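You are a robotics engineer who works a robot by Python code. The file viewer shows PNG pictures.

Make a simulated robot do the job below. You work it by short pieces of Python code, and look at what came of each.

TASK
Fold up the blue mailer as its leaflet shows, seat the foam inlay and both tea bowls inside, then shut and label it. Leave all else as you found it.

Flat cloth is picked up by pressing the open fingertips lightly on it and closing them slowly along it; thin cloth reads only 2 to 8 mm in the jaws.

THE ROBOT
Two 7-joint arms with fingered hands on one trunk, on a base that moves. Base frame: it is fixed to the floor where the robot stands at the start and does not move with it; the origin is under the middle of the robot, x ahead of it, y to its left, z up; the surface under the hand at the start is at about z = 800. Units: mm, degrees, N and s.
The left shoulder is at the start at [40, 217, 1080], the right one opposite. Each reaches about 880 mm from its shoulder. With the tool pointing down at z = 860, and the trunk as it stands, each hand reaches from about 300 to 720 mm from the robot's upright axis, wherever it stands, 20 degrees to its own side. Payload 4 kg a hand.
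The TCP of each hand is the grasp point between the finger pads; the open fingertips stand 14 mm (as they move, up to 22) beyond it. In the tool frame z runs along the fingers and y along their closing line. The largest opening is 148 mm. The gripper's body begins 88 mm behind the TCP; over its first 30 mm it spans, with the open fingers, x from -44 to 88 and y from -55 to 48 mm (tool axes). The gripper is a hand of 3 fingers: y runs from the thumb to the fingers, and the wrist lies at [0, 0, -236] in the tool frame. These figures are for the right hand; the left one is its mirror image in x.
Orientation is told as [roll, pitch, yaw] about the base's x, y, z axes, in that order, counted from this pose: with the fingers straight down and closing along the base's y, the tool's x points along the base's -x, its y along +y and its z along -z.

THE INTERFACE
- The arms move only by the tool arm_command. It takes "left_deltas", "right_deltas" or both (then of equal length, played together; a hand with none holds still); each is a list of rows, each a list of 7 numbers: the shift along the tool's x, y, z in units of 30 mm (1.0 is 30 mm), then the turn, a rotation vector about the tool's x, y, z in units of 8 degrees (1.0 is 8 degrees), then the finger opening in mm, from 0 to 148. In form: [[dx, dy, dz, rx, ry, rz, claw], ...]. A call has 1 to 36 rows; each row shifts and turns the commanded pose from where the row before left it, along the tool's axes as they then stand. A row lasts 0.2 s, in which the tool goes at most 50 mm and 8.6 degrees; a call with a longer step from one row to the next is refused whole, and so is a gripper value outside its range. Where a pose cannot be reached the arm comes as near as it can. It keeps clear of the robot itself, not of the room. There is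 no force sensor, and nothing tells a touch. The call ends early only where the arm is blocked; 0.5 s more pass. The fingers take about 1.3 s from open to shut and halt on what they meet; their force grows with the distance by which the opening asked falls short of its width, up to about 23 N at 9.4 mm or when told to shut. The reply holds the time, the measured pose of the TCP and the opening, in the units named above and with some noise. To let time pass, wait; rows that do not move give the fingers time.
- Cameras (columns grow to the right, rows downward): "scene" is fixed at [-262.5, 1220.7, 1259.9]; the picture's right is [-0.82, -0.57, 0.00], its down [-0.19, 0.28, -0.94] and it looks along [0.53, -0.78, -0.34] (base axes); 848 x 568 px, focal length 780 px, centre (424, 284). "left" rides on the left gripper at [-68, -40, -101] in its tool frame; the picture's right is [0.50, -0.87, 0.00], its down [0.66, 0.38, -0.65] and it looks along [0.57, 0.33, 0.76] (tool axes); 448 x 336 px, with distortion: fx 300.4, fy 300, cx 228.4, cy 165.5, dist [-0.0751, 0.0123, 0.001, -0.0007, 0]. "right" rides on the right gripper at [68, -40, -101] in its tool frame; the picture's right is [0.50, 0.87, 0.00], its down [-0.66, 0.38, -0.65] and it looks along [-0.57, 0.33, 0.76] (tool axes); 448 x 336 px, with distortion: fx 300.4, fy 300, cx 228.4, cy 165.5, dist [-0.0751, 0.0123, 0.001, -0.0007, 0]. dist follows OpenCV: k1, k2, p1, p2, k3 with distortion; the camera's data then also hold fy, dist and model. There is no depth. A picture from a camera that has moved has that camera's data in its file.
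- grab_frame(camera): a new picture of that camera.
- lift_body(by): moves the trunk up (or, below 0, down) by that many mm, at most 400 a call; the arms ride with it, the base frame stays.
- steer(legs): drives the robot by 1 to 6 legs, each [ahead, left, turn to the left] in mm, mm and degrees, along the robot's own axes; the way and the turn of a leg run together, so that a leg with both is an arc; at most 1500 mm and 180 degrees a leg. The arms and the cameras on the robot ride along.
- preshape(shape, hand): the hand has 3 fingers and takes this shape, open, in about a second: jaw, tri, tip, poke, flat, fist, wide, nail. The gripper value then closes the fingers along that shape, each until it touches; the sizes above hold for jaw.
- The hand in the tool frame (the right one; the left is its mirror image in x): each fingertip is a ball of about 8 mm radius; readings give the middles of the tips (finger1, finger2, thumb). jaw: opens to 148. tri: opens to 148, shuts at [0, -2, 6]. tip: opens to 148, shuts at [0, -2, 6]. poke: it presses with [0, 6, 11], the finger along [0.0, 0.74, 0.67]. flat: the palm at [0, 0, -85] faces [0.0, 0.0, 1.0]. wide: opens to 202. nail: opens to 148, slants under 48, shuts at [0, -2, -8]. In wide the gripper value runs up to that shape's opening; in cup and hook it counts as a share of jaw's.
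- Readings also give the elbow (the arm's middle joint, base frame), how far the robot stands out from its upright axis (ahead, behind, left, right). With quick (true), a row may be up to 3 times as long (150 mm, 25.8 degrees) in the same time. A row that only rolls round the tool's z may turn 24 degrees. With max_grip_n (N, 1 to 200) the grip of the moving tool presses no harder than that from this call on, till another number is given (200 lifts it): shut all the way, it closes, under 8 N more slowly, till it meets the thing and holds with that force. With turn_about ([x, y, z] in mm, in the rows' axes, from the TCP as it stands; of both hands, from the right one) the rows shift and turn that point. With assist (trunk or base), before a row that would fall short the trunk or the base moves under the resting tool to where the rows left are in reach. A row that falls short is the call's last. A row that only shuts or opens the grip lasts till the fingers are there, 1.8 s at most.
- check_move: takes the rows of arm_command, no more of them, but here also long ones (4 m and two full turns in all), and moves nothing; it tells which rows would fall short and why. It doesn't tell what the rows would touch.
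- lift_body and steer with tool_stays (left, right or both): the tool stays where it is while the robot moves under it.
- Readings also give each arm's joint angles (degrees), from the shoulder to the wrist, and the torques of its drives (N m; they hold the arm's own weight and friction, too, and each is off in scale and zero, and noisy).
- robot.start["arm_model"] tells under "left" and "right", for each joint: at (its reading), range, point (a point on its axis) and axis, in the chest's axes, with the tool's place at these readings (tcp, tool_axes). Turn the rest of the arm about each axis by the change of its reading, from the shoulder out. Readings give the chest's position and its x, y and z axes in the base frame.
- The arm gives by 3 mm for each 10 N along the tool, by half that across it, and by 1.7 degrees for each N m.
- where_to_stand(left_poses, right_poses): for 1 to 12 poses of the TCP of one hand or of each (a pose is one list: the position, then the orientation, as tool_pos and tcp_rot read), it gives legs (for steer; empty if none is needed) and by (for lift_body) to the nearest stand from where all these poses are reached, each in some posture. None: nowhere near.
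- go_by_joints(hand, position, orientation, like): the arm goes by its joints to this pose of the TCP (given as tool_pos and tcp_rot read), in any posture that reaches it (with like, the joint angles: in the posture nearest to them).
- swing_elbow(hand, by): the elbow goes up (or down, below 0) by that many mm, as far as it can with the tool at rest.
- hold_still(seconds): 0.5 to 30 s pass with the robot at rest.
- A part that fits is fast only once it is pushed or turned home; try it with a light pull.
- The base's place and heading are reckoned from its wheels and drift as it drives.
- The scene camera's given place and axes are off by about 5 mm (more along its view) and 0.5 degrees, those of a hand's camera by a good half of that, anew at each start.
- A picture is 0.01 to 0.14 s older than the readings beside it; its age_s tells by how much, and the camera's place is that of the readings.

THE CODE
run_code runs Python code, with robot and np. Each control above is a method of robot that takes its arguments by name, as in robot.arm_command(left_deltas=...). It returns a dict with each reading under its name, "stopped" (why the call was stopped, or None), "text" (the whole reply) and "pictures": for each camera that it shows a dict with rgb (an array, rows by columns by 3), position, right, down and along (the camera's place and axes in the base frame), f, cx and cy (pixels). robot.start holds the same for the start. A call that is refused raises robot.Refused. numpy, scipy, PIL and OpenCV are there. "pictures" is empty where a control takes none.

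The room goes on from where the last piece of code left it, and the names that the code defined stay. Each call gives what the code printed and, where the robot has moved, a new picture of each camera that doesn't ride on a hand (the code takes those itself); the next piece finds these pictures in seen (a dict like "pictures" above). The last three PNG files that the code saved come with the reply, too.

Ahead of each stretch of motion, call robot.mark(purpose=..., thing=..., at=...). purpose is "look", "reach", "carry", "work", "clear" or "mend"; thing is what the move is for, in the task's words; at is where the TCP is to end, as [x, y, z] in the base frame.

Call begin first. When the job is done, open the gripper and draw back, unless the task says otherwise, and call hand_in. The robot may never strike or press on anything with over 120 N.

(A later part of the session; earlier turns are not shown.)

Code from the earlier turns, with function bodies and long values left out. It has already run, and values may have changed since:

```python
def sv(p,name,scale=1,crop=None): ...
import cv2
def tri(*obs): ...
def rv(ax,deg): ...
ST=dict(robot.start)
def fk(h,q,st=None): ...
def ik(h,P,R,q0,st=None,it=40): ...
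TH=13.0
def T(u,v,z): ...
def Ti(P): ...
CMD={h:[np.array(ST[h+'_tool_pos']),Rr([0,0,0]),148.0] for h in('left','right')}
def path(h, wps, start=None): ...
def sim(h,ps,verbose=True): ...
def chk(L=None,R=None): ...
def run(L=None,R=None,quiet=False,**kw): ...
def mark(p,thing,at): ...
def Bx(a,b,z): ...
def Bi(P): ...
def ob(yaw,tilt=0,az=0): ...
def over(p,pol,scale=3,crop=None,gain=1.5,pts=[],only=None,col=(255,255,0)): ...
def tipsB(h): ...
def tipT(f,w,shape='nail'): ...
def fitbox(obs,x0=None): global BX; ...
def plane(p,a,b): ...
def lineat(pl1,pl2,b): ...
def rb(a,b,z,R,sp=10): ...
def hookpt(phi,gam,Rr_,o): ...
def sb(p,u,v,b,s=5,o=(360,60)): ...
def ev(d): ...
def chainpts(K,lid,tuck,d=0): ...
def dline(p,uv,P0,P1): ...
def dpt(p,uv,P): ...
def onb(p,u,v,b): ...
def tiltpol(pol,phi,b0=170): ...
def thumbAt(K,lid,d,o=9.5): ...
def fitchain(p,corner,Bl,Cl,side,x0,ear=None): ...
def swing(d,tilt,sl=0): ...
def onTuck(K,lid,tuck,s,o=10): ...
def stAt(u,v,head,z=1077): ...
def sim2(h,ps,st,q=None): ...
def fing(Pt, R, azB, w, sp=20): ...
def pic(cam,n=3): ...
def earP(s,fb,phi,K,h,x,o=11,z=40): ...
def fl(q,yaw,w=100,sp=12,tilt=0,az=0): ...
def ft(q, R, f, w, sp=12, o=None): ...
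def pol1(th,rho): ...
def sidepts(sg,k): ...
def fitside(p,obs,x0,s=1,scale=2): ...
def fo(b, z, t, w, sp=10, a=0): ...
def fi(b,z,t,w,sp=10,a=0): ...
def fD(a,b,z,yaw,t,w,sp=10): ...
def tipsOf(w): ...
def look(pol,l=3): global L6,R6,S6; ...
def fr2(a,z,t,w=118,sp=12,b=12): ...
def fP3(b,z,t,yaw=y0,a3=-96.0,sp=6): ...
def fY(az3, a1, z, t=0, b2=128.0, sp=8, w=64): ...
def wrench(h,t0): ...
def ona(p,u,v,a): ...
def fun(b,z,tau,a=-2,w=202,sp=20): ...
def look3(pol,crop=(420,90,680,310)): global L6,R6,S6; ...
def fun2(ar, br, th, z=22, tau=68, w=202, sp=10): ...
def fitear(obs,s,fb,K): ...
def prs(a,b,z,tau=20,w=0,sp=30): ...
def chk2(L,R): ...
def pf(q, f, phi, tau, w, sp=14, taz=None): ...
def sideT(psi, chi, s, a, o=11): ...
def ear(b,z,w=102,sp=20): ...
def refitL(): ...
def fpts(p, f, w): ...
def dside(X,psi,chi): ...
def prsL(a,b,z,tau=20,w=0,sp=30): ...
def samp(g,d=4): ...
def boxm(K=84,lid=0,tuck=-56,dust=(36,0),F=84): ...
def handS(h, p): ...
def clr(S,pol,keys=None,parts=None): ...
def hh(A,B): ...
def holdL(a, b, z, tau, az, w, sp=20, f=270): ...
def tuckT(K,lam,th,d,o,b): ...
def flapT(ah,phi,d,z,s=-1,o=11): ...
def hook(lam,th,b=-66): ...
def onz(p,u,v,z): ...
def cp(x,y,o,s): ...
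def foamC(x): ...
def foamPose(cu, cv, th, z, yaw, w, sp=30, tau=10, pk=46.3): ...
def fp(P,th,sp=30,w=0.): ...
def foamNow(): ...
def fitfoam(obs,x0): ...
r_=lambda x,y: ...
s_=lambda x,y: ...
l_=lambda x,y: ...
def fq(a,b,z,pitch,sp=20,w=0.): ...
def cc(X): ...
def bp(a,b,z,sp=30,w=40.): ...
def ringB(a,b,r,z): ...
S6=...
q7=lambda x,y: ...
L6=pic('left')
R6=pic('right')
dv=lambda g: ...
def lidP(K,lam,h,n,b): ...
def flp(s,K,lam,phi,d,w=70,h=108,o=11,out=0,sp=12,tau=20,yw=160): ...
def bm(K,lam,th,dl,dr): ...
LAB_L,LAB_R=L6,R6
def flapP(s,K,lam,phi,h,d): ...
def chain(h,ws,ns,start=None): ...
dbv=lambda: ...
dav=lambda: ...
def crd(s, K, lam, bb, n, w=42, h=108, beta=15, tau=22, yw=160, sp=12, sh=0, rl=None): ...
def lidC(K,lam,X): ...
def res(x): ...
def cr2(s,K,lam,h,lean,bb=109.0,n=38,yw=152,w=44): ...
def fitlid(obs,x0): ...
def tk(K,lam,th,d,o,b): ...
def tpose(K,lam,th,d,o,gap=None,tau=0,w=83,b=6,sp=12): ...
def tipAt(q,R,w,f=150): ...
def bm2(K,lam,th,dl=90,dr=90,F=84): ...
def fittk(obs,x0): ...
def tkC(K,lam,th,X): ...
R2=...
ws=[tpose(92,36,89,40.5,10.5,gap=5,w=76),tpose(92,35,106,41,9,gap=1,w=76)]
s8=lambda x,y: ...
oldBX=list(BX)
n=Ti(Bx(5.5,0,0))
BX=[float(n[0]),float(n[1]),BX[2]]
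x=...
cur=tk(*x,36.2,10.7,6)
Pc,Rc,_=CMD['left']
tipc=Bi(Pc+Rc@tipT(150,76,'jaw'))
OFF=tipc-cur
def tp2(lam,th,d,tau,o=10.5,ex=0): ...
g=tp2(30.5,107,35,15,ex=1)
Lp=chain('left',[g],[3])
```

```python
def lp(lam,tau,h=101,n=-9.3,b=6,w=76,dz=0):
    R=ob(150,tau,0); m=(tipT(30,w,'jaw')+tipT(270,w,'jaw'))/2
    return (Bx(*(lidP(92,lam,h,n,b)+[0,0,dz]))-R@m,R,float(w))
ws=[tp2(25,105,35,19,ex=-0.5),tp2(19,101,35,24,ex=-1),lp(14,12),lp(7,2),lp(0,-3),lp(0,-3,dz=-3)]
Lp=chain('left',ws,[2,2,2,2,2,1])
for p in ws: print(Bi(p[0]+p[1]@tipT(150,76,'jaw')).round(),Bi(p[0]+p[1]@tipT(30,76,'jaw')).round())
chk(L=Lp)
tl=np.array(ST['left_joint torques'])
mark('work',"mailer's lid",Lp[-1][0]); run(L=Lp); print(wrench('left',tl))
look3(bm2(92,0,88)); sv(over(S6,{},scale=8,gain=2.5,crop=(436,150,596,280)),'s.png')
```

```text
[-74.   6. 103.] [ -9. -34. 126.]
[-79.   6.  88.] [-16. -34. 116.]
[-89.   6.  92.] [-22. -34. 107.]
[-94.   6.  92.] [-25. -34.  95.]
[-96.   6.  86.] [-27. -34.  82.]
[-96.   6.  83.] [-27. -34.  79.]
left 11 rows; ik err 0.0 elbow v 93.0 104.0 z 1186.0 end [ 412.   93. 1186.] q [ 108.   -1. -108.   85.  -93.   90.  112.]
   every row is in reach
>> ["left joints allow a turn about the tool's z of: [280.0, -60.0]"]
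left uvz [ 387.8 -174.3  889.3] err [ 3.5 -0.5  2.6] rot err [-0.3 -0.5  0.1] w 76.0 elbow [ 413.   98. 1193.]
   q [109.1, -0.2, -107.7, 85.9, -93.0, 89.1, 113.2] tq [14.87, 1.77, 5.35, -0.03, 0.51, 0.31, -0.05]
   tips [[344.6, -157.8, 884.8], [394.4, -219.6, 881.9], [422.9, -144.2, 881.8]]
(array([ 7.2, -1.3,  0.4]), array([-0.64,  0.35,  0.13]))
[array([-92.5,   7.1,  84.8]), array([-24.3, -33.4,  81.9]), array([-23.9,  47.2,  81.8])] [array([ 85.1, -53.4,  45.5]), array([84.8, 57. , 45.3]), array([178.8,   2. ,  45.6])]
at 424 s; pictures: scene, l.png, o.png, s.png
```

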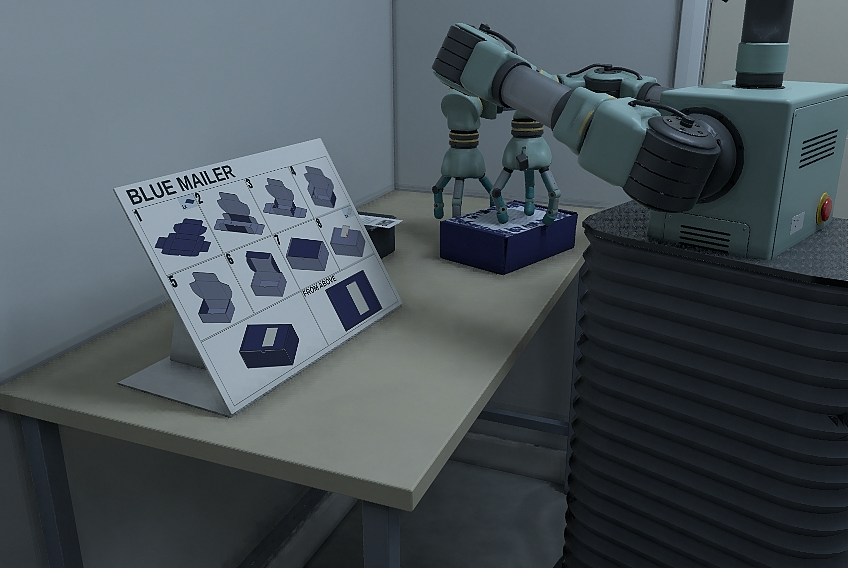

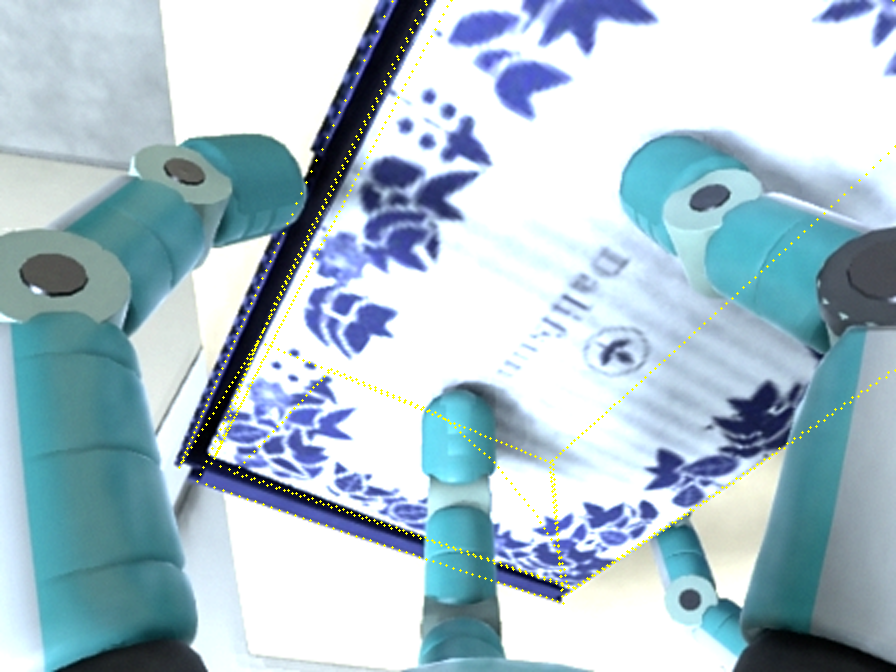

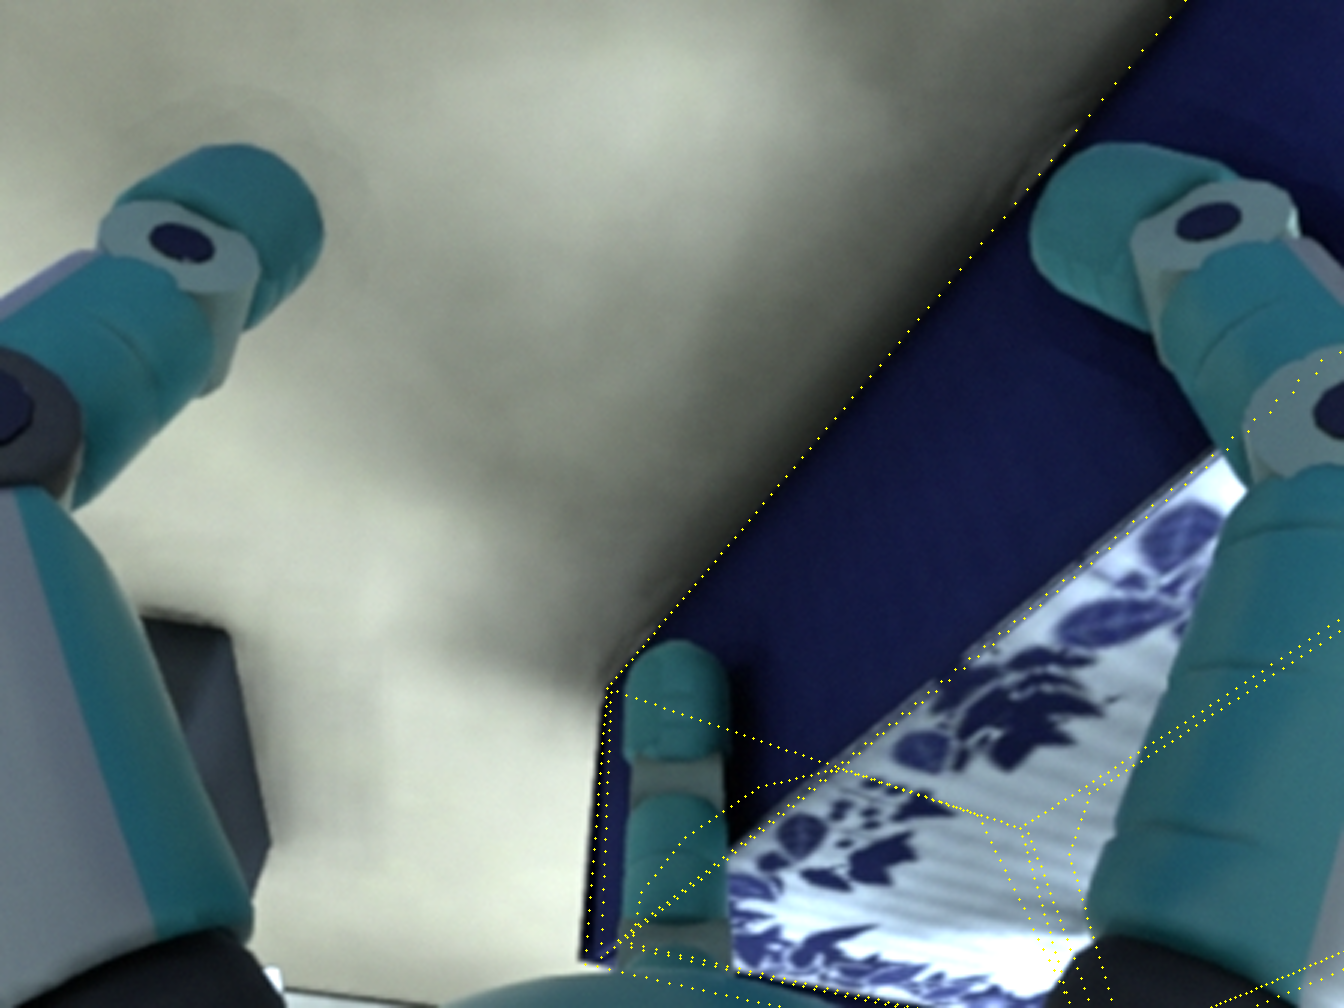

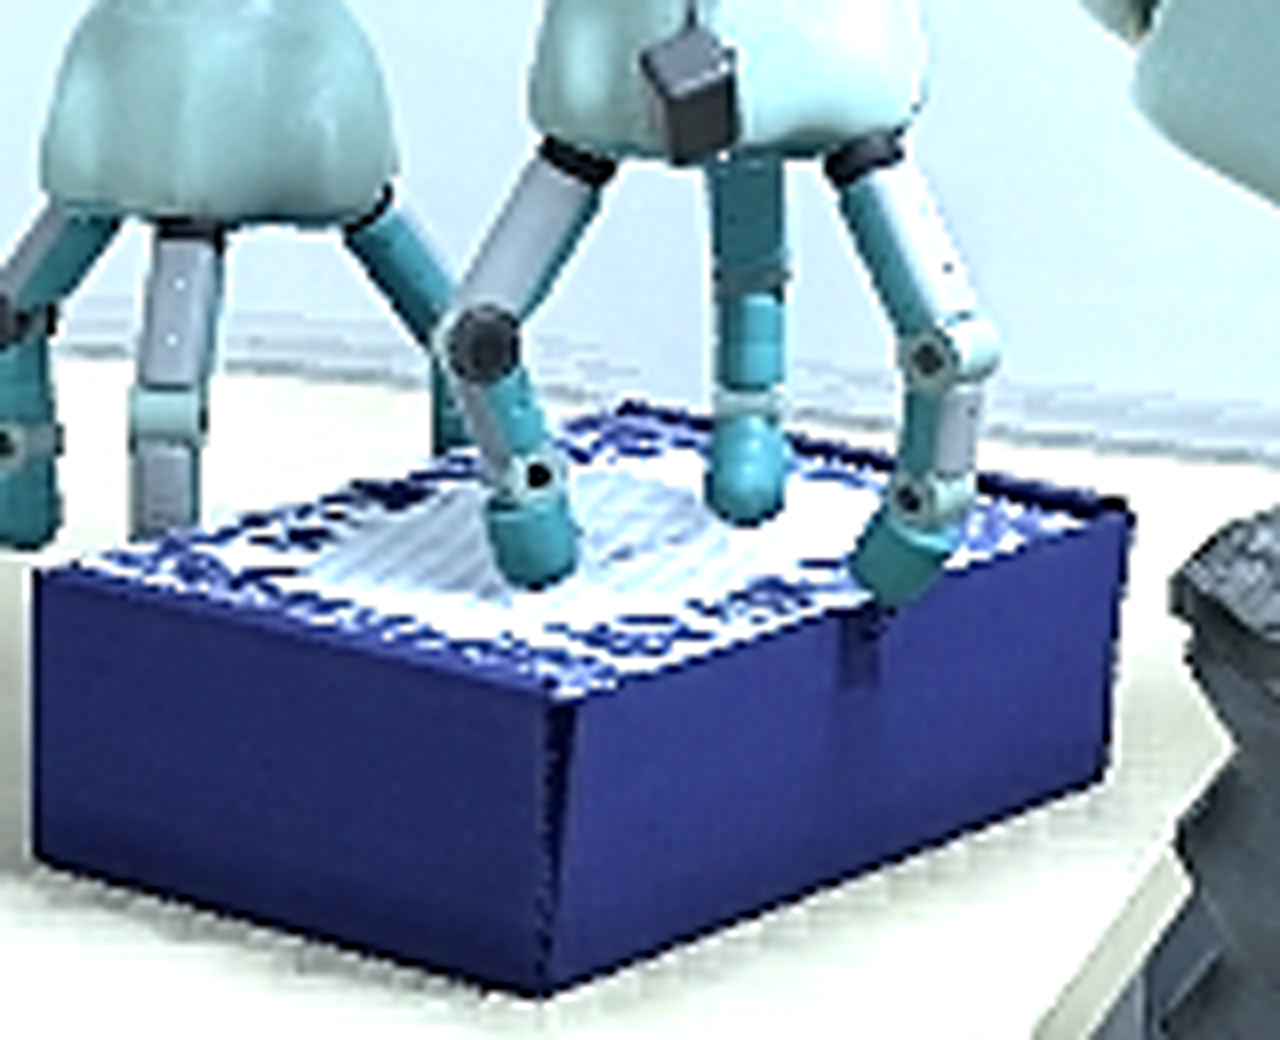

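```python
S8=pic('scene',8)
sv(np.clip(S8['rgb']*1.3,0,255),'s.png',7,(230,190,410,380))
sv(np.clip(LAB_L['rgb']*1.4,0,255),'l.png',6,(250,0,448,130))
sv(np.clip(LAB_R['rgb']*1.5,0,255),'o.png',10,(240,145,350,240))
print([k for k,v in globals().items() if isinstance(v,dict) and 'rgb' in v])
```

```text
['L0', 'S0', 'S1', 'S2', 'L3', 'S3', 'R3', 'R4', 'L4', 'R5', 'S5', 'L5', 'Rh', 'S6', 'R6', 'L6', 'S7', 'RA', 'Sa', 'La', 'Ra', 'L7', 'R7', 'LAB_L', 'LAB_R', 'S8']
at 424 s; pictures: s.png, l.png, o.png
```

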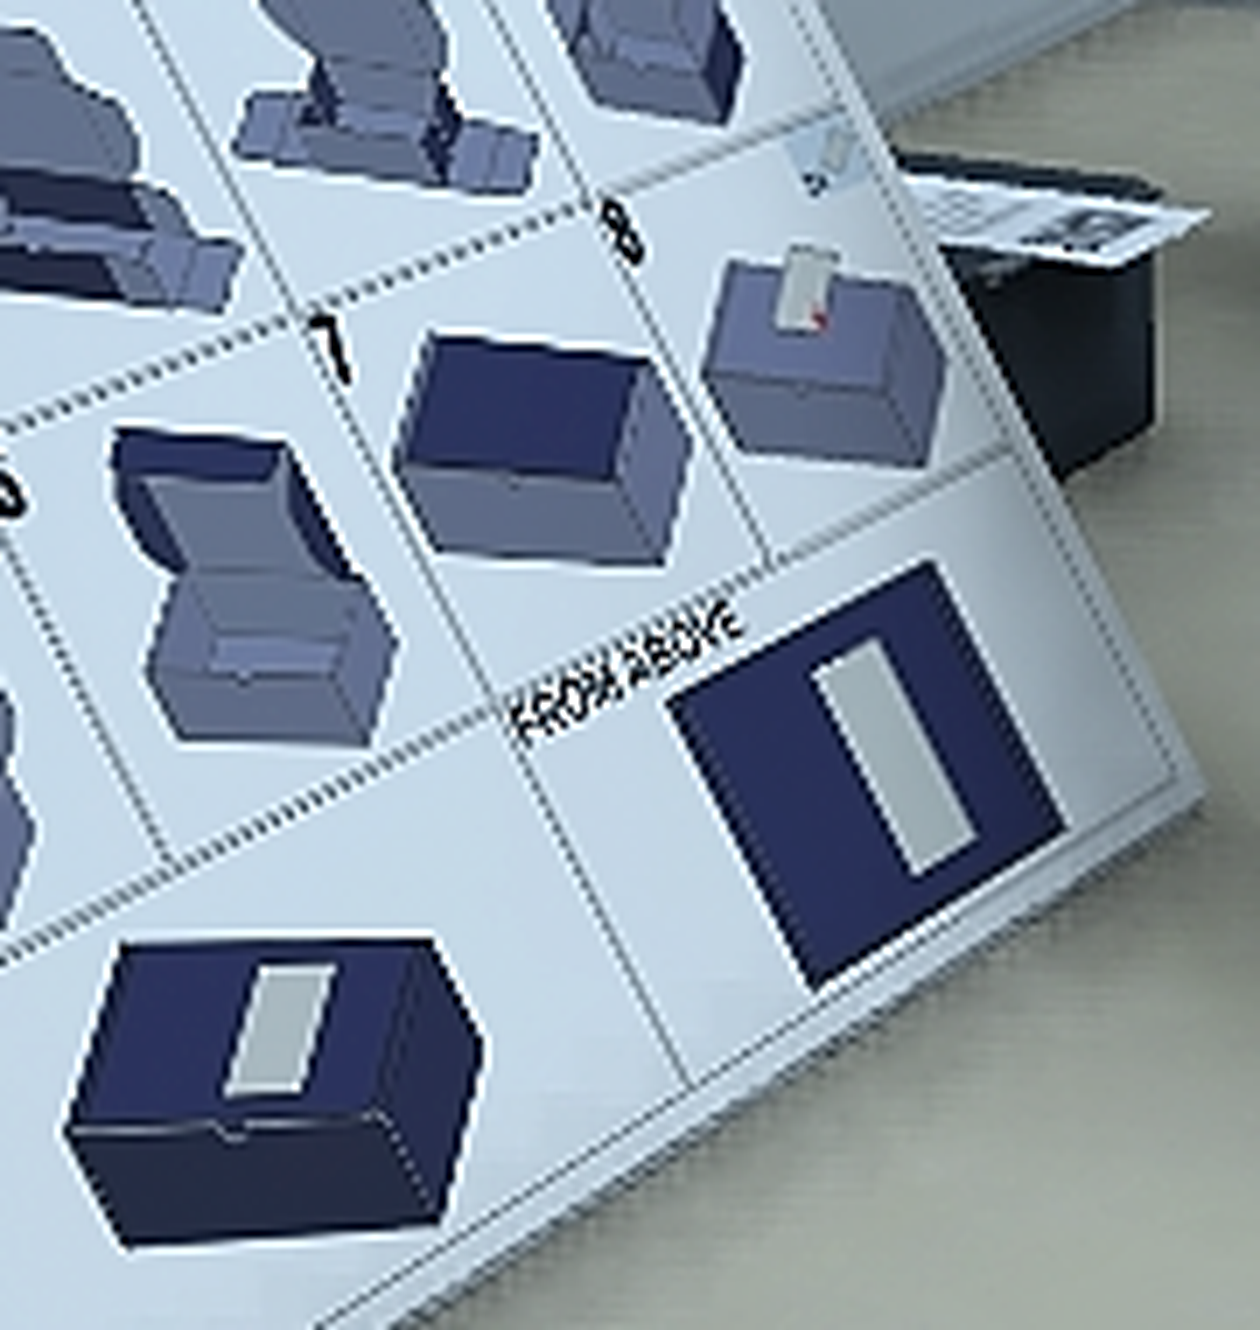

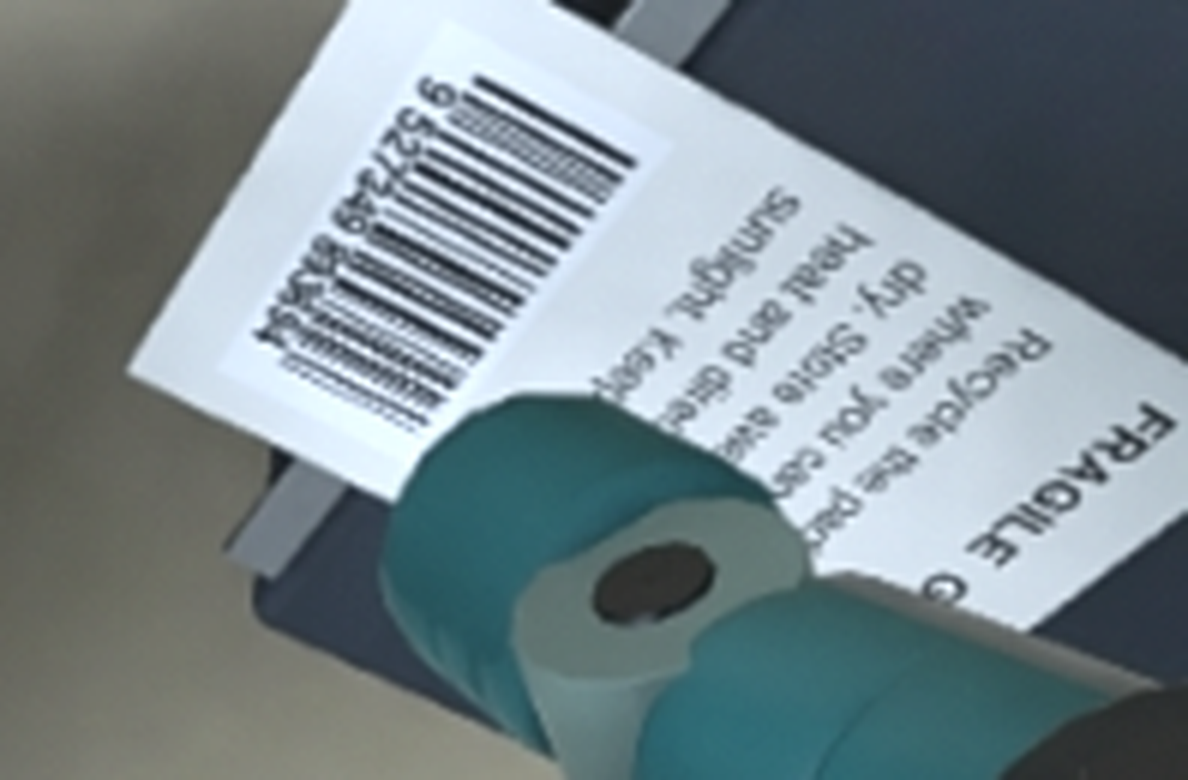

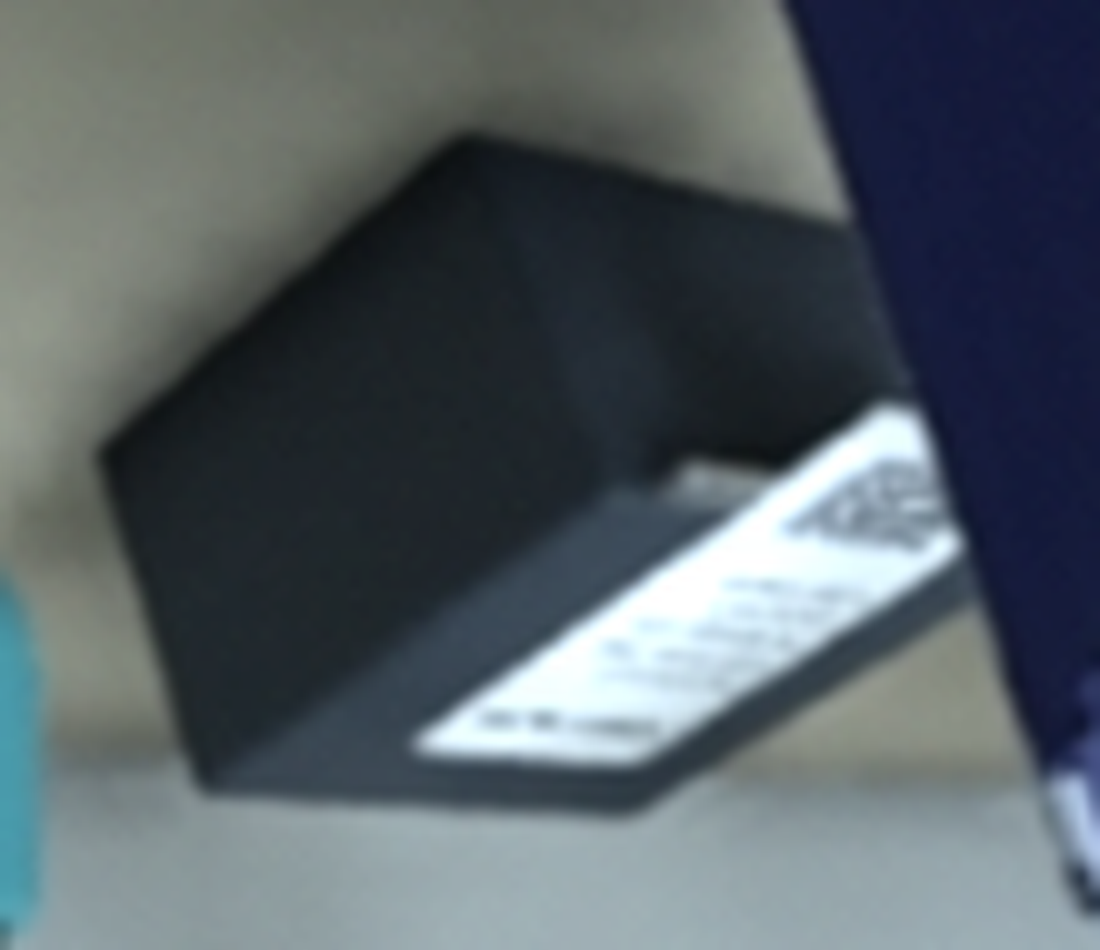

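```python
Hm=cv2.getPerspectiveTransform(np.float32([(665,703),(932,560),(1068,828),(813,992)]),np.float32([(77.5,117),(77.5,-117),(-77.5,-117),(-77.5,117)]))
X=cv2.perspectiveTransform(np.float32([[(812,670),(877,637),(977,838),(915,876)]]),Hm)[0]; print(X.round(1),X.mean(0))
ll=lambda x,y:cp(x,y,(250,0),6); lr=lambda x,y:cp(x,y,(240,145),10); ls=lambda x,y:cp(x,y,(230,190),7)
P,e=tri((LAB_L,*ll(128,373)),(LAB_R,*lr(888,405))); print('NR',Ti(P).round(1),np.round(e,1))
P,e=tri((LAB_L,*ll(128,373)),(S8,*ls(1213,212))); print('NR',Ti(P).round(1),np.round(e,1))
for z in(872,875):
    print(z,'L',[Ti(onz(LAB_L,*ll(*q),z)).round(1)[:2].tolist() for q in[(128,373),(348,0),(395,500),(553,0),(1188,362),(1188,512),(1028,632)]])
    print('  disp',[Ti(onz(LAB_L,*ll(*q),z-1)).round(1)[:2].tolist() for q in[(224,548),(268,578),(255,612),(548,755),(615,35),(685,68)]])
    print('  R',[Ti(onz(LAB_R,*lr(*q),z)).round(1)[:2].tolist() for q in[(888,405),(412,745),(645,765),(622,485),(205,793),(635,818)]],'S',[Ti(onz(S8,*ls(*q),z)).round(1)[:2].tolist() for q in[(1213,212),(1120,266)]])
print(Ti(onz(LAB_R,*lr(468,130),800)).round(1),Ti(onz(LAB_R,*lr(100,458),800)).round(1))
print([Ti(Bx(a,b,0)).round() for a in(-83,77) for b in(-117,117)],BX)
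```

```text
[[ 57.6   8.8]
 [ 56.4 -48.4]
 [-56.7 -46.8]
 [-56.3  10.1]] [  0.2320261 -19.089415 ]
NR [610.1 -90.4 871.7] [0.3 0.3]
NR [608.6 -85.9 878.5] [0.6 0.6]
872 L [[610.3, -90.3], [611.9, -38.6], [648.3, -92.1], [629.9, -30.0], [711.9, -33.6], [727.8, -48.4], [726.9, -71.4]]
  disp [[633.2, -110.7], [640.8, -112.5], [642.1, -118.9], [691.2, -122.4], [637.6, -30.9], [645.6, -30.7]]
  R [[609.2, -91.2], [724.6, -94.7], [728.5, -30.8], [638.3, -122.8], [745.6, -126.7], [750.8, -12.3]] S [[618.1, -109.4], [619.1, -48.1]]
875 L [[609.8, -88.1], [611.4, -37.2], [647.1, -89.8], [629.1, -28.8], [709.8, -32.3], [725.4, -46.9], [724.5, -69.5]]
  disp [[632.4, -108.2], [639.8, -110.0], [641.1, -116.3], [689.4, -119.7], [636.6, -29.6], [644.6, -29.5]]
  R [[605.5, -97.1], [719.0, -100.6], [722.9, -37.7], [634.2, -128.3], [739.7, -132.1], [744.8, -19.4]] S [[613.6, -98.9], [614.5, -38.1]]
[ 641.9 -120.6  800. ] [ 749.4 -124.2  800. ]
[array([ 310., -277.,  800.]), array([392., -58., 800.]), array([ 460., -333.,  800.]), array([ 542., -114.,  800.])] [428.835166694199, -196.73243416289336, -20.4]
at 424 s; pictures: none, as the robot has not moved
```

```python
def oriH(psi,gam,f=270,roll=0):
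    # table azimuth psi, dipping by gam; finger f on top
    a=np.radians(psi+TH); g=np.radians(gam); z=np.array([np.cos(a)*np.cos(g),np.sin(a)*np.cos(g),-np.sin(g)])
    e1=np.array([0,0,1.])-z*z[2]; e1/=np.linalg.norm(e1); e2=np.cross(z,e1); c,s=ev(f+roll)
    return np.stack([c*e1-s*e2,s*e1+c*e2,z],1)
PIN=np.array([0,-2,6.])
LC=np.array([669.2,-62.0]); LT=-2.0; LZ=872.0
RL0=rv([0,0,1],TH+LT); C0=T(*LC,LZ)
def grasp(rel,gam,w,back=0,dz=0,gb=4):
    R=oriH(LT+rel,gam); G=C0+RL0@np.array([-58.5+11,gb,dz]); return (G-R@PIN-R[:,2]*back,R,float(w))
for rel in(-12,-25):
    g=grasp(rel,10,40); g0=grasp(rel,0,0)
    LH=(g0[1].T@(C0-g0[0]),g0[1].T@RL0)
    A=rv([0,0,1],TH+BX[2])@rv([0,1,0],19); C=Bx(58.5,-19,75)-A@np.array([58.5,0,0]); R=A@LH[1].T; pl=(C-R@LH[0],R,0.)
    ws=[(CMD['left'][0]+[0,0,30],CMD['left'][1],76,30),(T(450,-60,945),rv(dbv(),-35)@ob(115),50,40),grasp(rel,10,40,45)+(30,),g+(20,),(g[0]+T(-40,0,50),g[1],0,30),(pl[0]+[0,0,30],pl[1],0,40),pl+(20,)]
    pth=path('left',ws); print('rel',rel); sim2('left',pth,ST); chk(L=pth)
    print(' wrist',Ti(g[0]-236*g[1][:,2]).round(),Ti(pl[0]-236*pl[1][:,2]).round(),clr(handS('left',g),bm2(92,0,88),keys=('lid','out0')),clr(handS('left',pl),bm2(92,0,88),keys=('lid','front')))
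print({k:ST[k] for k in ST if 'stands' in k or 'chest' in k})
```

```text
rel -12
  left err 67.3 elbow v -1.0 213.0 u 280.0 409.0 z 1205.0 qmin [ 111.  -22. -146.   84. -163.   78.  110.] qmax [ 133.   16. -107.  130.  -91.   97.  141.]
left 30 rows; ik err 67.3 elbow v -1.0 213.0 z 1205.0 end [ 2.96e+02 -1.00e+00  1.27e+03] q [ 128.  -22. -130.  126. -163.   95.  131.]
   left hand would fall short: row 12, 13, 14, 15, 18 (row 12: joint 3, 5 at its end (1 is at the shoulder); short by 5.0 mm and 2.0 degrees; another posture of the arm reaches the last pose; with assist the robot looks for a place from which the rows are in reach)
 wrist [390.   1. 912.] [192. -71. 985.] {'out0': (12, 'body'), 'lid': (22, 'body')} {'front': (11, '150'), 'lid': (12, '150')}
rel -25
  left err 95.8 elbow v 3.0 213.0 u 257.0 414.0 z 1205.0 qmin [ 111.  -22. -146.   84. -163.   72.  110.] qmax [ 140.   16. -107.  133.  -91.   92.  146.]
left 31 rows; ik err 95.8 elbow v 3.0 213.0 z 1205.0 end [ 286.    3. 1284.] q [ 138.  -22. -135.  129. -163.   74.  146.]
   left hand would fall short: row 12, 13, 14, 15, 16, 29 (row 12: joint 5 at its end (1 is at the shoulder); short by 13.0 mm and 5.0 degrees; another posture of the arm reaches the last pose; with assist the robot looks for a place from which the rows are in reach)
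 wrist [409.  52. 912.] [225. -28. 979.] {'out0': (30, '30'), 'lid': (45, '30')} {'front': (11, '150'), 'lid': (7, '150')}
{'stands out': [704.0, 276.0, 277.0, 336.0], 'chest position': [-22.5, 46.7, 1080.2], 'chest axes': [[0.9925, -0.1218, -0.0051], [0.1218, 0.9926, 0.0005], [0.005, -0.0011, 1.0]]}
at 424 s; pictures: scene
```

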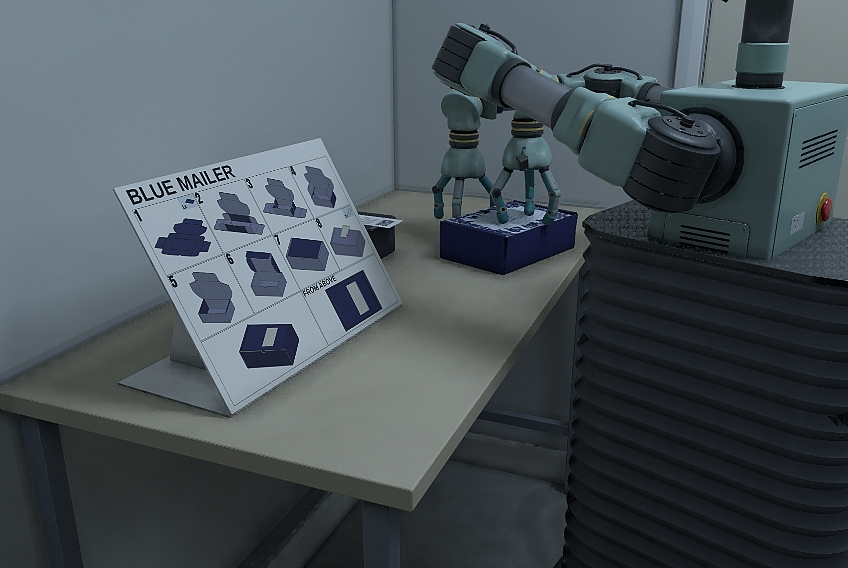

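```python
AM=robot.start['arm_model']
def sols(h,p,n=60,st=None):
    rg=np.array(AM[h]['range']); rs=np.random.RandomState(0); out=[]
    for i in range(n):
        q,e,el=ik(h,p[0],p[1],rs.uniform(rg[:,0],rg[:,1]),st,it=60)
        if e<1: out.append((Ti(el).round(),q.round()))
    out.sort(key=lambda t:t[0][2]); return out
def place(rel,gam,gb=4,f=270):
    g0=grasp(rel,0,0,gb=gb); LH=(g0[1].T@(C0-g0[0]),g0[1].T@RL0)
    A=rv([0,0,1],TH+BX[2])@rv([0,1,0],gam); C=Bx(58.5,-19,75)-A@np.array([58.5,0,0]); R=A@LH[1].T; return (C-R@LH[0],R,0.)
for nm,p in(('now',CMD['left']),('g-25',grasp(-25,10,40)),('p-25',place(-25,20))):
    o=[s for s in sols('left',p) if s[1][5]>0 and s[1][4]<0]; print(nm,len(o))
    for s in o[::max(1,len(o)//7)]+o[-1:]: print('  ',s[0],s[1])
```

```text
now 8
   [ 423.   85. 1031.] [  80.   -1.  -69.   85. -156.  144.   86.]
   [ 418.   95. 1175.] [ 106.    0. -105.   85.  -97.   93.  112.]
   [ 409.   91. 1197.] [ 110.   -1. -111.   85.  -89.   86.  112.]
   [ 409.   91. 1197.] [ 110.   -1. -111.   85.  -89.   86.  112.]
   [ 384.   76. 1236.] [ 118.   -5. -122.   85.  -73.   74.  110.]
   [ 379.   74. 1242.] [ 119.   -6. -124.   85.  -70.   73.  109.]
   [ 338.   48. 1276.] [ 127.  -12. -137.   85.  -48.   62.  101.]
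   [ 339.   48. 1276.] [ 127.  -12. -137.   85.  -48.   62.  101.]
   [ 339.   48. 1276.] [ 127.  -12. -137.   85.  -48.   62.  101.]
g-25 0
p-25 0
at 424 s; pictures: none, as the robot has not moved
```

```python
for nm,p in(('g-25',grasp(-25,10,40)),('p-25',place(-25,20)),('g-45',grasp(-45,10,40)),('p-45',place(-45,24))):
    o=sols('left',p,80); print(nm,len(o))
    for s in o[::max(1,len(o)//6)]+o[-1:]: print('  ',s[0],s[1])
```

```text
g-25 31
   [216. 164. 744.] [  18.   -4.  -10.  115.   12.  -62. -160.]
   [264. 233. 756.] [  22.   10.  -24.  115.    7.  -65. -137.]
   [306. 277. 783.] [  28.   20.  -36.  115.    5.  -69. -119.]
   [353. 313. 831.] [ 38.  29. -52. 115.   5. -74. -99.]
   [370. 322. 853.] [ 42.  32. -59. 115. 142.  76.  45.]
   [416. 331. 928.] [ 60.  37. -83. 115. 140.  83.  63.]
   [ 461.  252. 1100.] [  97.   25. -136.  115.   20.  -96.  -21.]
   [ 461.  252. 1100.] [  97.   25. -136.  115.   20.  -96.  -21.]
p-25 18
   [144.  96. 748.] [  12.  -16.  -40.  134.   14.  -98. -138.]
   [119.  83. 752.] [   9.  -20.  -38.  134.   13.  -96. -144.]
   [109.  76. 754.] [   8.  -22.  -36.  134.   12.  -95. -147.]
   [268. 148. 772.] [ 29.  -1. -56. 134. 130. 109.   5.]
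   [336. 165. 815.] [ 42.   6. -67. 134. 131. 115.  19.]
   [417. 167. 922.] [ 64.  11. -88. 134. 134. 121.  44.]
   [ 442.  123. 1078.] [  91.    6. -114.  134.   46. -120.  -19.]
g-45 25
   [230. 144. 755.] [ 21.  -8.  10. 111.  55. -75. 166.]
   [341. 360. 837.] [  34.   35.  -41.  111.   24.  -42. -133.]
   [391. 389. 923.] [ 53.  45. -72. 111. 161.  42.  64.]
   [414. 387. 973.] [ 67.  47. -90. 111. 150.  45.  83.]
   [ 435.  370. 1031.] [  82.   45. -112.  111.  -13.  -51.  -53.]
   [ 453.  315. 1110.] [  99.   35. -140.  111.  -16.  -64.  -24.]
   [ 454.  299. 1124.] [ 102.   32. -145.  111.  128.   67.  124.]
   [ 454.  299. 1124.] [ 102.   32. -145.  111.  128.   67.  124.]
p-45 15
   [274. 188. 766.] [  27.    5.  -38.  134.   46.  -90. -125.]
   [366. 243. 835.] [  43.   19.  -59.  134.   37.  -80. -102.]
   [438. 258. 952.] [ 67.  26. -86. 134.  25. -74. -72.]
   [445. 256. 975.] [ 72.  26. -92. 134.  23. -73. -66.]
   [448. 255. 982.] [ 73.  26. -93. 134.  23. -73. -65.]
   [ 460.  237. 1051.] [  86.   24. -108.  134.  156.   73.   92.]
   [ 461.  229. 1072.] [  90.   22. -113.  134.  154.   74.   97.]
   [ 419.  131. 1212.] [ 115.    4. -142.  134.  140.   83.  134.]
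   [ 419.  131. 1212.] [ 115.    4. -142.  134.  140.   83.  134.]
at 424 s; pictures: none, as the robot has not moved
```

```python
def grasp(rel,gam,w,back=0,dz=0,gb=4,f=270):
    R=oriH(LT+rel,gam,f); G=C0+RL0@np.array([-58.5+11,gb,dz]); pin=np.array([2*ev(f)[0],2*ev(f)[1],6]); return (G-R@pin-R[:,2]*back,R,float(w))
def place(rel,gam,gb=4,f=270):
    g0=grasp(rel,0,0,gb=gb,f=f); LH=(g0[1].T@(C0-g0[0]),g0[1].T@RL0)
    A=rv([0,0,1],TH+BX[2])@rv([0,1,0],gam); C=Bx(58.5,-19,75)-A@np.array([58.5,0,0]); R=A@LH[1].T; return (C-R@LH[0],R,0.)
mc=bm2(92,0,88)
for f in(270,150):
    pre=grasp(-28,12,40,50,dz=4,f=f)
    o=[s for s in sols('left',pre,60) if s[1][5]<0 and 960<s[0][2]<1120]; print(f,[(s[0].tolist(),s[1].tolist()) for s in o][:6])
    pl=place(-28,21,f=f); print(clr(handS('left',pl),mc,keys=('lid','front')),clr(handS('left',grasp(-28,10,40,f=f)),mc,keys=('lid','out0')))
```

```text
270 []
{'front': (16, '150'), 'lid': (11, '150')} {'out0': (33, '30'), 'lid': (48, '30')}
150 [([441.0, 345.0, 1018.0], [79.0, 41.0, -109.0, 127.0, 15.0, -93.0, -169.0]), ([441.0, 344.0, 1019.0], [80.0, 40.0, -109.0, 127.0, 15.0, -93.0, -169.0]), ([450.0, 328.0, 1054.0], [88.0, 38.0, -119.0, 127.0, 16.0, -95.0, -159.0])]
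{'front': (16, '30'), 'lid': (11, '30')} {'out0': (33, '270'), 'lid': (48, '270')}
at 424 s; pictures: none, as the robot has not moved
```

```python
REL=-28
pre=grasp(REL,12,40,50,dz=4)
qe,e,el=ik('left',pre[0],pre[1],[84,40,-114,127,15,-93,-45]); print(qe.round(),round(e,1),Ti(el).round())
for nm,st0 in(('up',(CMD['left'][0]+[0,0,45],CMD['left'][1])),('left',(T(420,-40,945),rv(dbv(),-15)@ob(140)))):
    q0,e,el=ik('left',st0[0],st0[1],ST['left_joint angles']); print(nm,q0.round())
    for t in np.linspace(0,1,9):
        p,Rc,pts,axs=fk('left',q0+(qe-q0)*t); S=handS('left',(p,Rc,50))
        print('  ',Ti(p).round(),'wrist',Ti(pts[5]).round(),'elbow',Ti(pts[3]).round(),min(clr(S,mc).values()),'zmin',round(min((c[:,2]-r).min() for c,r in S.values())),hh(S,handS('right',CMD['right']))[0])
g=grasp(REL,10,40); pl=place(REL,21)
pth=path('left',[g+(20,),(g[0]+T(-40,5,45),g[1],0,30),(pl[0]+[0,0,35],pl[1],0,40),pl+(20,),(pl[0]-pl[1][:,2]*50,pl[1],40,25)],start=pre)
q=qe
for p in pth[::2]+pth[-1:]:
    q,e,el=ik('left',p[0],p[1],q); print(Ti(p[0]).round(),round(e,1),Ti(el).round(),q.round(),Ti(p[0]-236*p[1][:,2]).round())
```

```text
[  83.   39. -114.  127.   15.  -94.  -45.] 0.1 [ 446.  338. 1035.]
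up [ 113.   -0. -106.   84.  -90.   94.  108.]
   [ 384. -174.  932.] wrist [ 396. -178. 1167.] elbow [ 405.   97. 1215.] (40, '270') zmin 114 53
   [ 358. -208.  911.] wrist [ 411. -149. 1133.] elbow [ 424.  124. 1192.] (11, '270') zmin 86 41
   [ 337. -240.  916.] wrist [ 422. -118. 1099.] elbow [ 440.  152. 1169.] (16, '270') zmin 90 47
   [ 340. -263.  937.] wrist [ 426.  -86. 1065.] elbow [ 451.  181. 1145.] (27, '150') zmin 102 69
   [ 374. -269.  958.] wrist [ 426.  -52. 1033.] elbow [ 458.  211. 1121.] (36, 'cam') zmin 110 47
   [ 431. -250.  965.] wrist [ 420.  -18. 1003.] elbow [ 461.  242. 1097.] (32, '150') zmin 107 9
   [ 495. -201.  951.] wrist [409.  17. 976.] elbow [ 460.  274. 1074.] (16, '150') zmin 91 -15
   [ 547. -124.  920.] wrist [394.  52. 953.] elbow [ 455.  306. 1053.] (12, '150') zmin 69 15
   [574. -29. 886.] wrist [374.  87. 935.] elbow [ 446.  338. 1035.] (40, '30') zmin 56 103
left [ 122.   22. -111.  119. -106.   82.  119.]
   [420. -40. 945.] wrist [ 363.  -19. 1173.] elbow [ 416.  242. 1258.] (55, '150') zmin 120 136
   [359. -82. 920.] wrist [ 375.   -9. 1143.] elbow [ 430.  251. 1230.] (26, '270') zmin 96 144
   [ 312. -125.  928.] wrist [ 384.    2. 1113.] elbow [ 441.  261. 1201.] (36, '270') zmin 99 145
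   [ 299. -165.  958.] wrist [ 389.   14. 1082.] elbow [ 449.  272. 1172.] (56, 'cam') zmin 121 134
   [ 328. -191.  989.] wrist [ 392.   27. 1052.] elbow [ 454.  283. 1143.] (63, 'cam') zmin 137 108
   [ 391. -194. 1000.] wrist [ 392.   40. 1021.] elbow [ 456.  296. 1114.] (63, '150') zmin 137 67
   [ 468. -167.  981.] wrist [389.  55. 991.] elbow [ 455.  309. 1087.] (44, '150') zmin 118 33
   [ 534. -109.  938.] wrist [383.  70. 962.] elbow [ 452.  323. 1060.] (27, '150') zmin 85 39
   [574. -29. 886.] wrist [374.  87. 935.] elbow [ 446.  338. 1035.] (40, '30') zmin 56 103
[588. -37. 881.] 0.0 [ 448.  330. 1034.] [  83.   38. -114.  123.   13.  -91.  -44.] [388.  79. 927.]
[616. -53. 871.] 0.0 [ 451.  313. 1031.] [  83.   35. -115.  115.   10.  -85.  -44.] [415.  63. 912.]
[590. -50. 901.] 0.0 [ 451.  320. 1041.] [  85.   37. -113.  123.   16.  -92.  -45.] [389.  66. 942.]
[549. -69. 921.] 0.0 [ 454.  306. 1044.] [  85.   34. -109.  130.   23.  -99.  -45.] [354.  56. 967.]
[ 493. -110.  930.] 0.1 [ 458.  265. 1039.] [  84.   28. -105.  134.   31. -106.  -44.] [313.  32. 987.]
[ 437. -151.  939.] 0.0 [ 458.  216. 1034.] [  83.   20. -101.  137.   39. -112.  -41.] [ 274.    7. 1006.]
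[ 381. -192.  948.] 0.0 [ 449.  162. 1030.] [  82.   12.  -97.  137.   46. -116.  -39.] [ 238.  -20. 1023.]
[ 381. -192.  913.] 0.0 [ 446.  165. 1005.] [  79.   12. -101.  135.   39. -114.  -39.] [238. -20. 988.]
[ 361. -168.  924.] 0.1 [443. 169. 992.] [  76.   13.  -99.  142.   44. -125.  -36.] [217.   4. 998.]
[ 351. -156.  929.] 10.1 [440. 162. 987.] [  76.   11.  -98.  143.   48. -130.  -33.] [ 207.   16. 1004.]
at 424 s; pictures: none, as the robot has not moved
```

```python
PL,RL,wL=CMD['left']
Lp=path('left',[(PL+[0,0,12]-dav()*1,RL,76,5),(PL+[0,0,72],RL,40,20)])
PR,RR,_=CMD['right']
Rp=path('right',[(PR+dav()*8+[0,0,18],RR,110,20),(Bx(128,-25,118),RR,75,28),(Bx(80,-175,128),ob(80),0,34)])
print([min(clr(handS('right',p),mc).values())[0] for p in Rp]); sim('right',Rp); chk2(Lp,Rp)
mark('clear',"mailer's lid",Lp[-1][0]); run(L=Lp,R=Rp)
look3(mc); sv(over(S6,{'lid':mc['lid']},scale=8,gain=1.8,crop=(436,150,596,280)),'s.png')
```

```text
[6, 17, 37, 35, 32, 35, 36, 58]
right 8 rows; ik err 0.0 elbow v -448.0 -320.0 z 1115.0 end [ 170. -448. 1154.] q [ 105.   36. -101.   75. -114.  110.   13.]
every row is in reach
>> ["left joints allow a turn about the tool's z of: [270.0, -70.0]", "right joints allow a turn about the tool's z of: [180.0, -180.0]"]
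left uvz [ 385.9 -174.3  957. ] err [ 1.5 -0.5 -1.7] rot err [-0.  -0.3  0. ] w 40.3 elbow [ 399.  100. 1231.]
   q [115.8, -0.2, -105.2, 82.5, -88.7, 96.3, 106.6] tq [17.88, 4.12, 6.61, -1.72, 0.16, -0.11, -0.05]
   tips [[360.8, -165.1, 954.5], [390.2, -200.0, 951.0], [406.4, -156.8, 950.3]]
right uvz [ 442.6 -387.9  926.8] err [-0.2  0.7 -1.2] rot err [-0.3 -0.1  0. ] w 16.4 elbow [ 166. -448. 1156.]
   q [105.5, 36.1, -101.8, 76.3, -113.1, 109.7, 13.9] tq [20.03, -3.51, 7.5, -0.72, 0.07, 0.32, -0.35]
   tips [[429.3, -396.0, 920.9], [443.1, -373.5, 920.7], [458.8, -396.9, 920.6]]
[array([-74.8,   5.9, 154.5]), array([-35.1, -16.6, 151. ]), array([-34.9,  29.6, 150.3])] [array([  69.9, -186.6,  120.9]), array([  75. , -160.7,  120.7]), array([  97.8, -177.2,  120.6])]
at 427 s; pictures: scene, l.png, o.png, s.png
```

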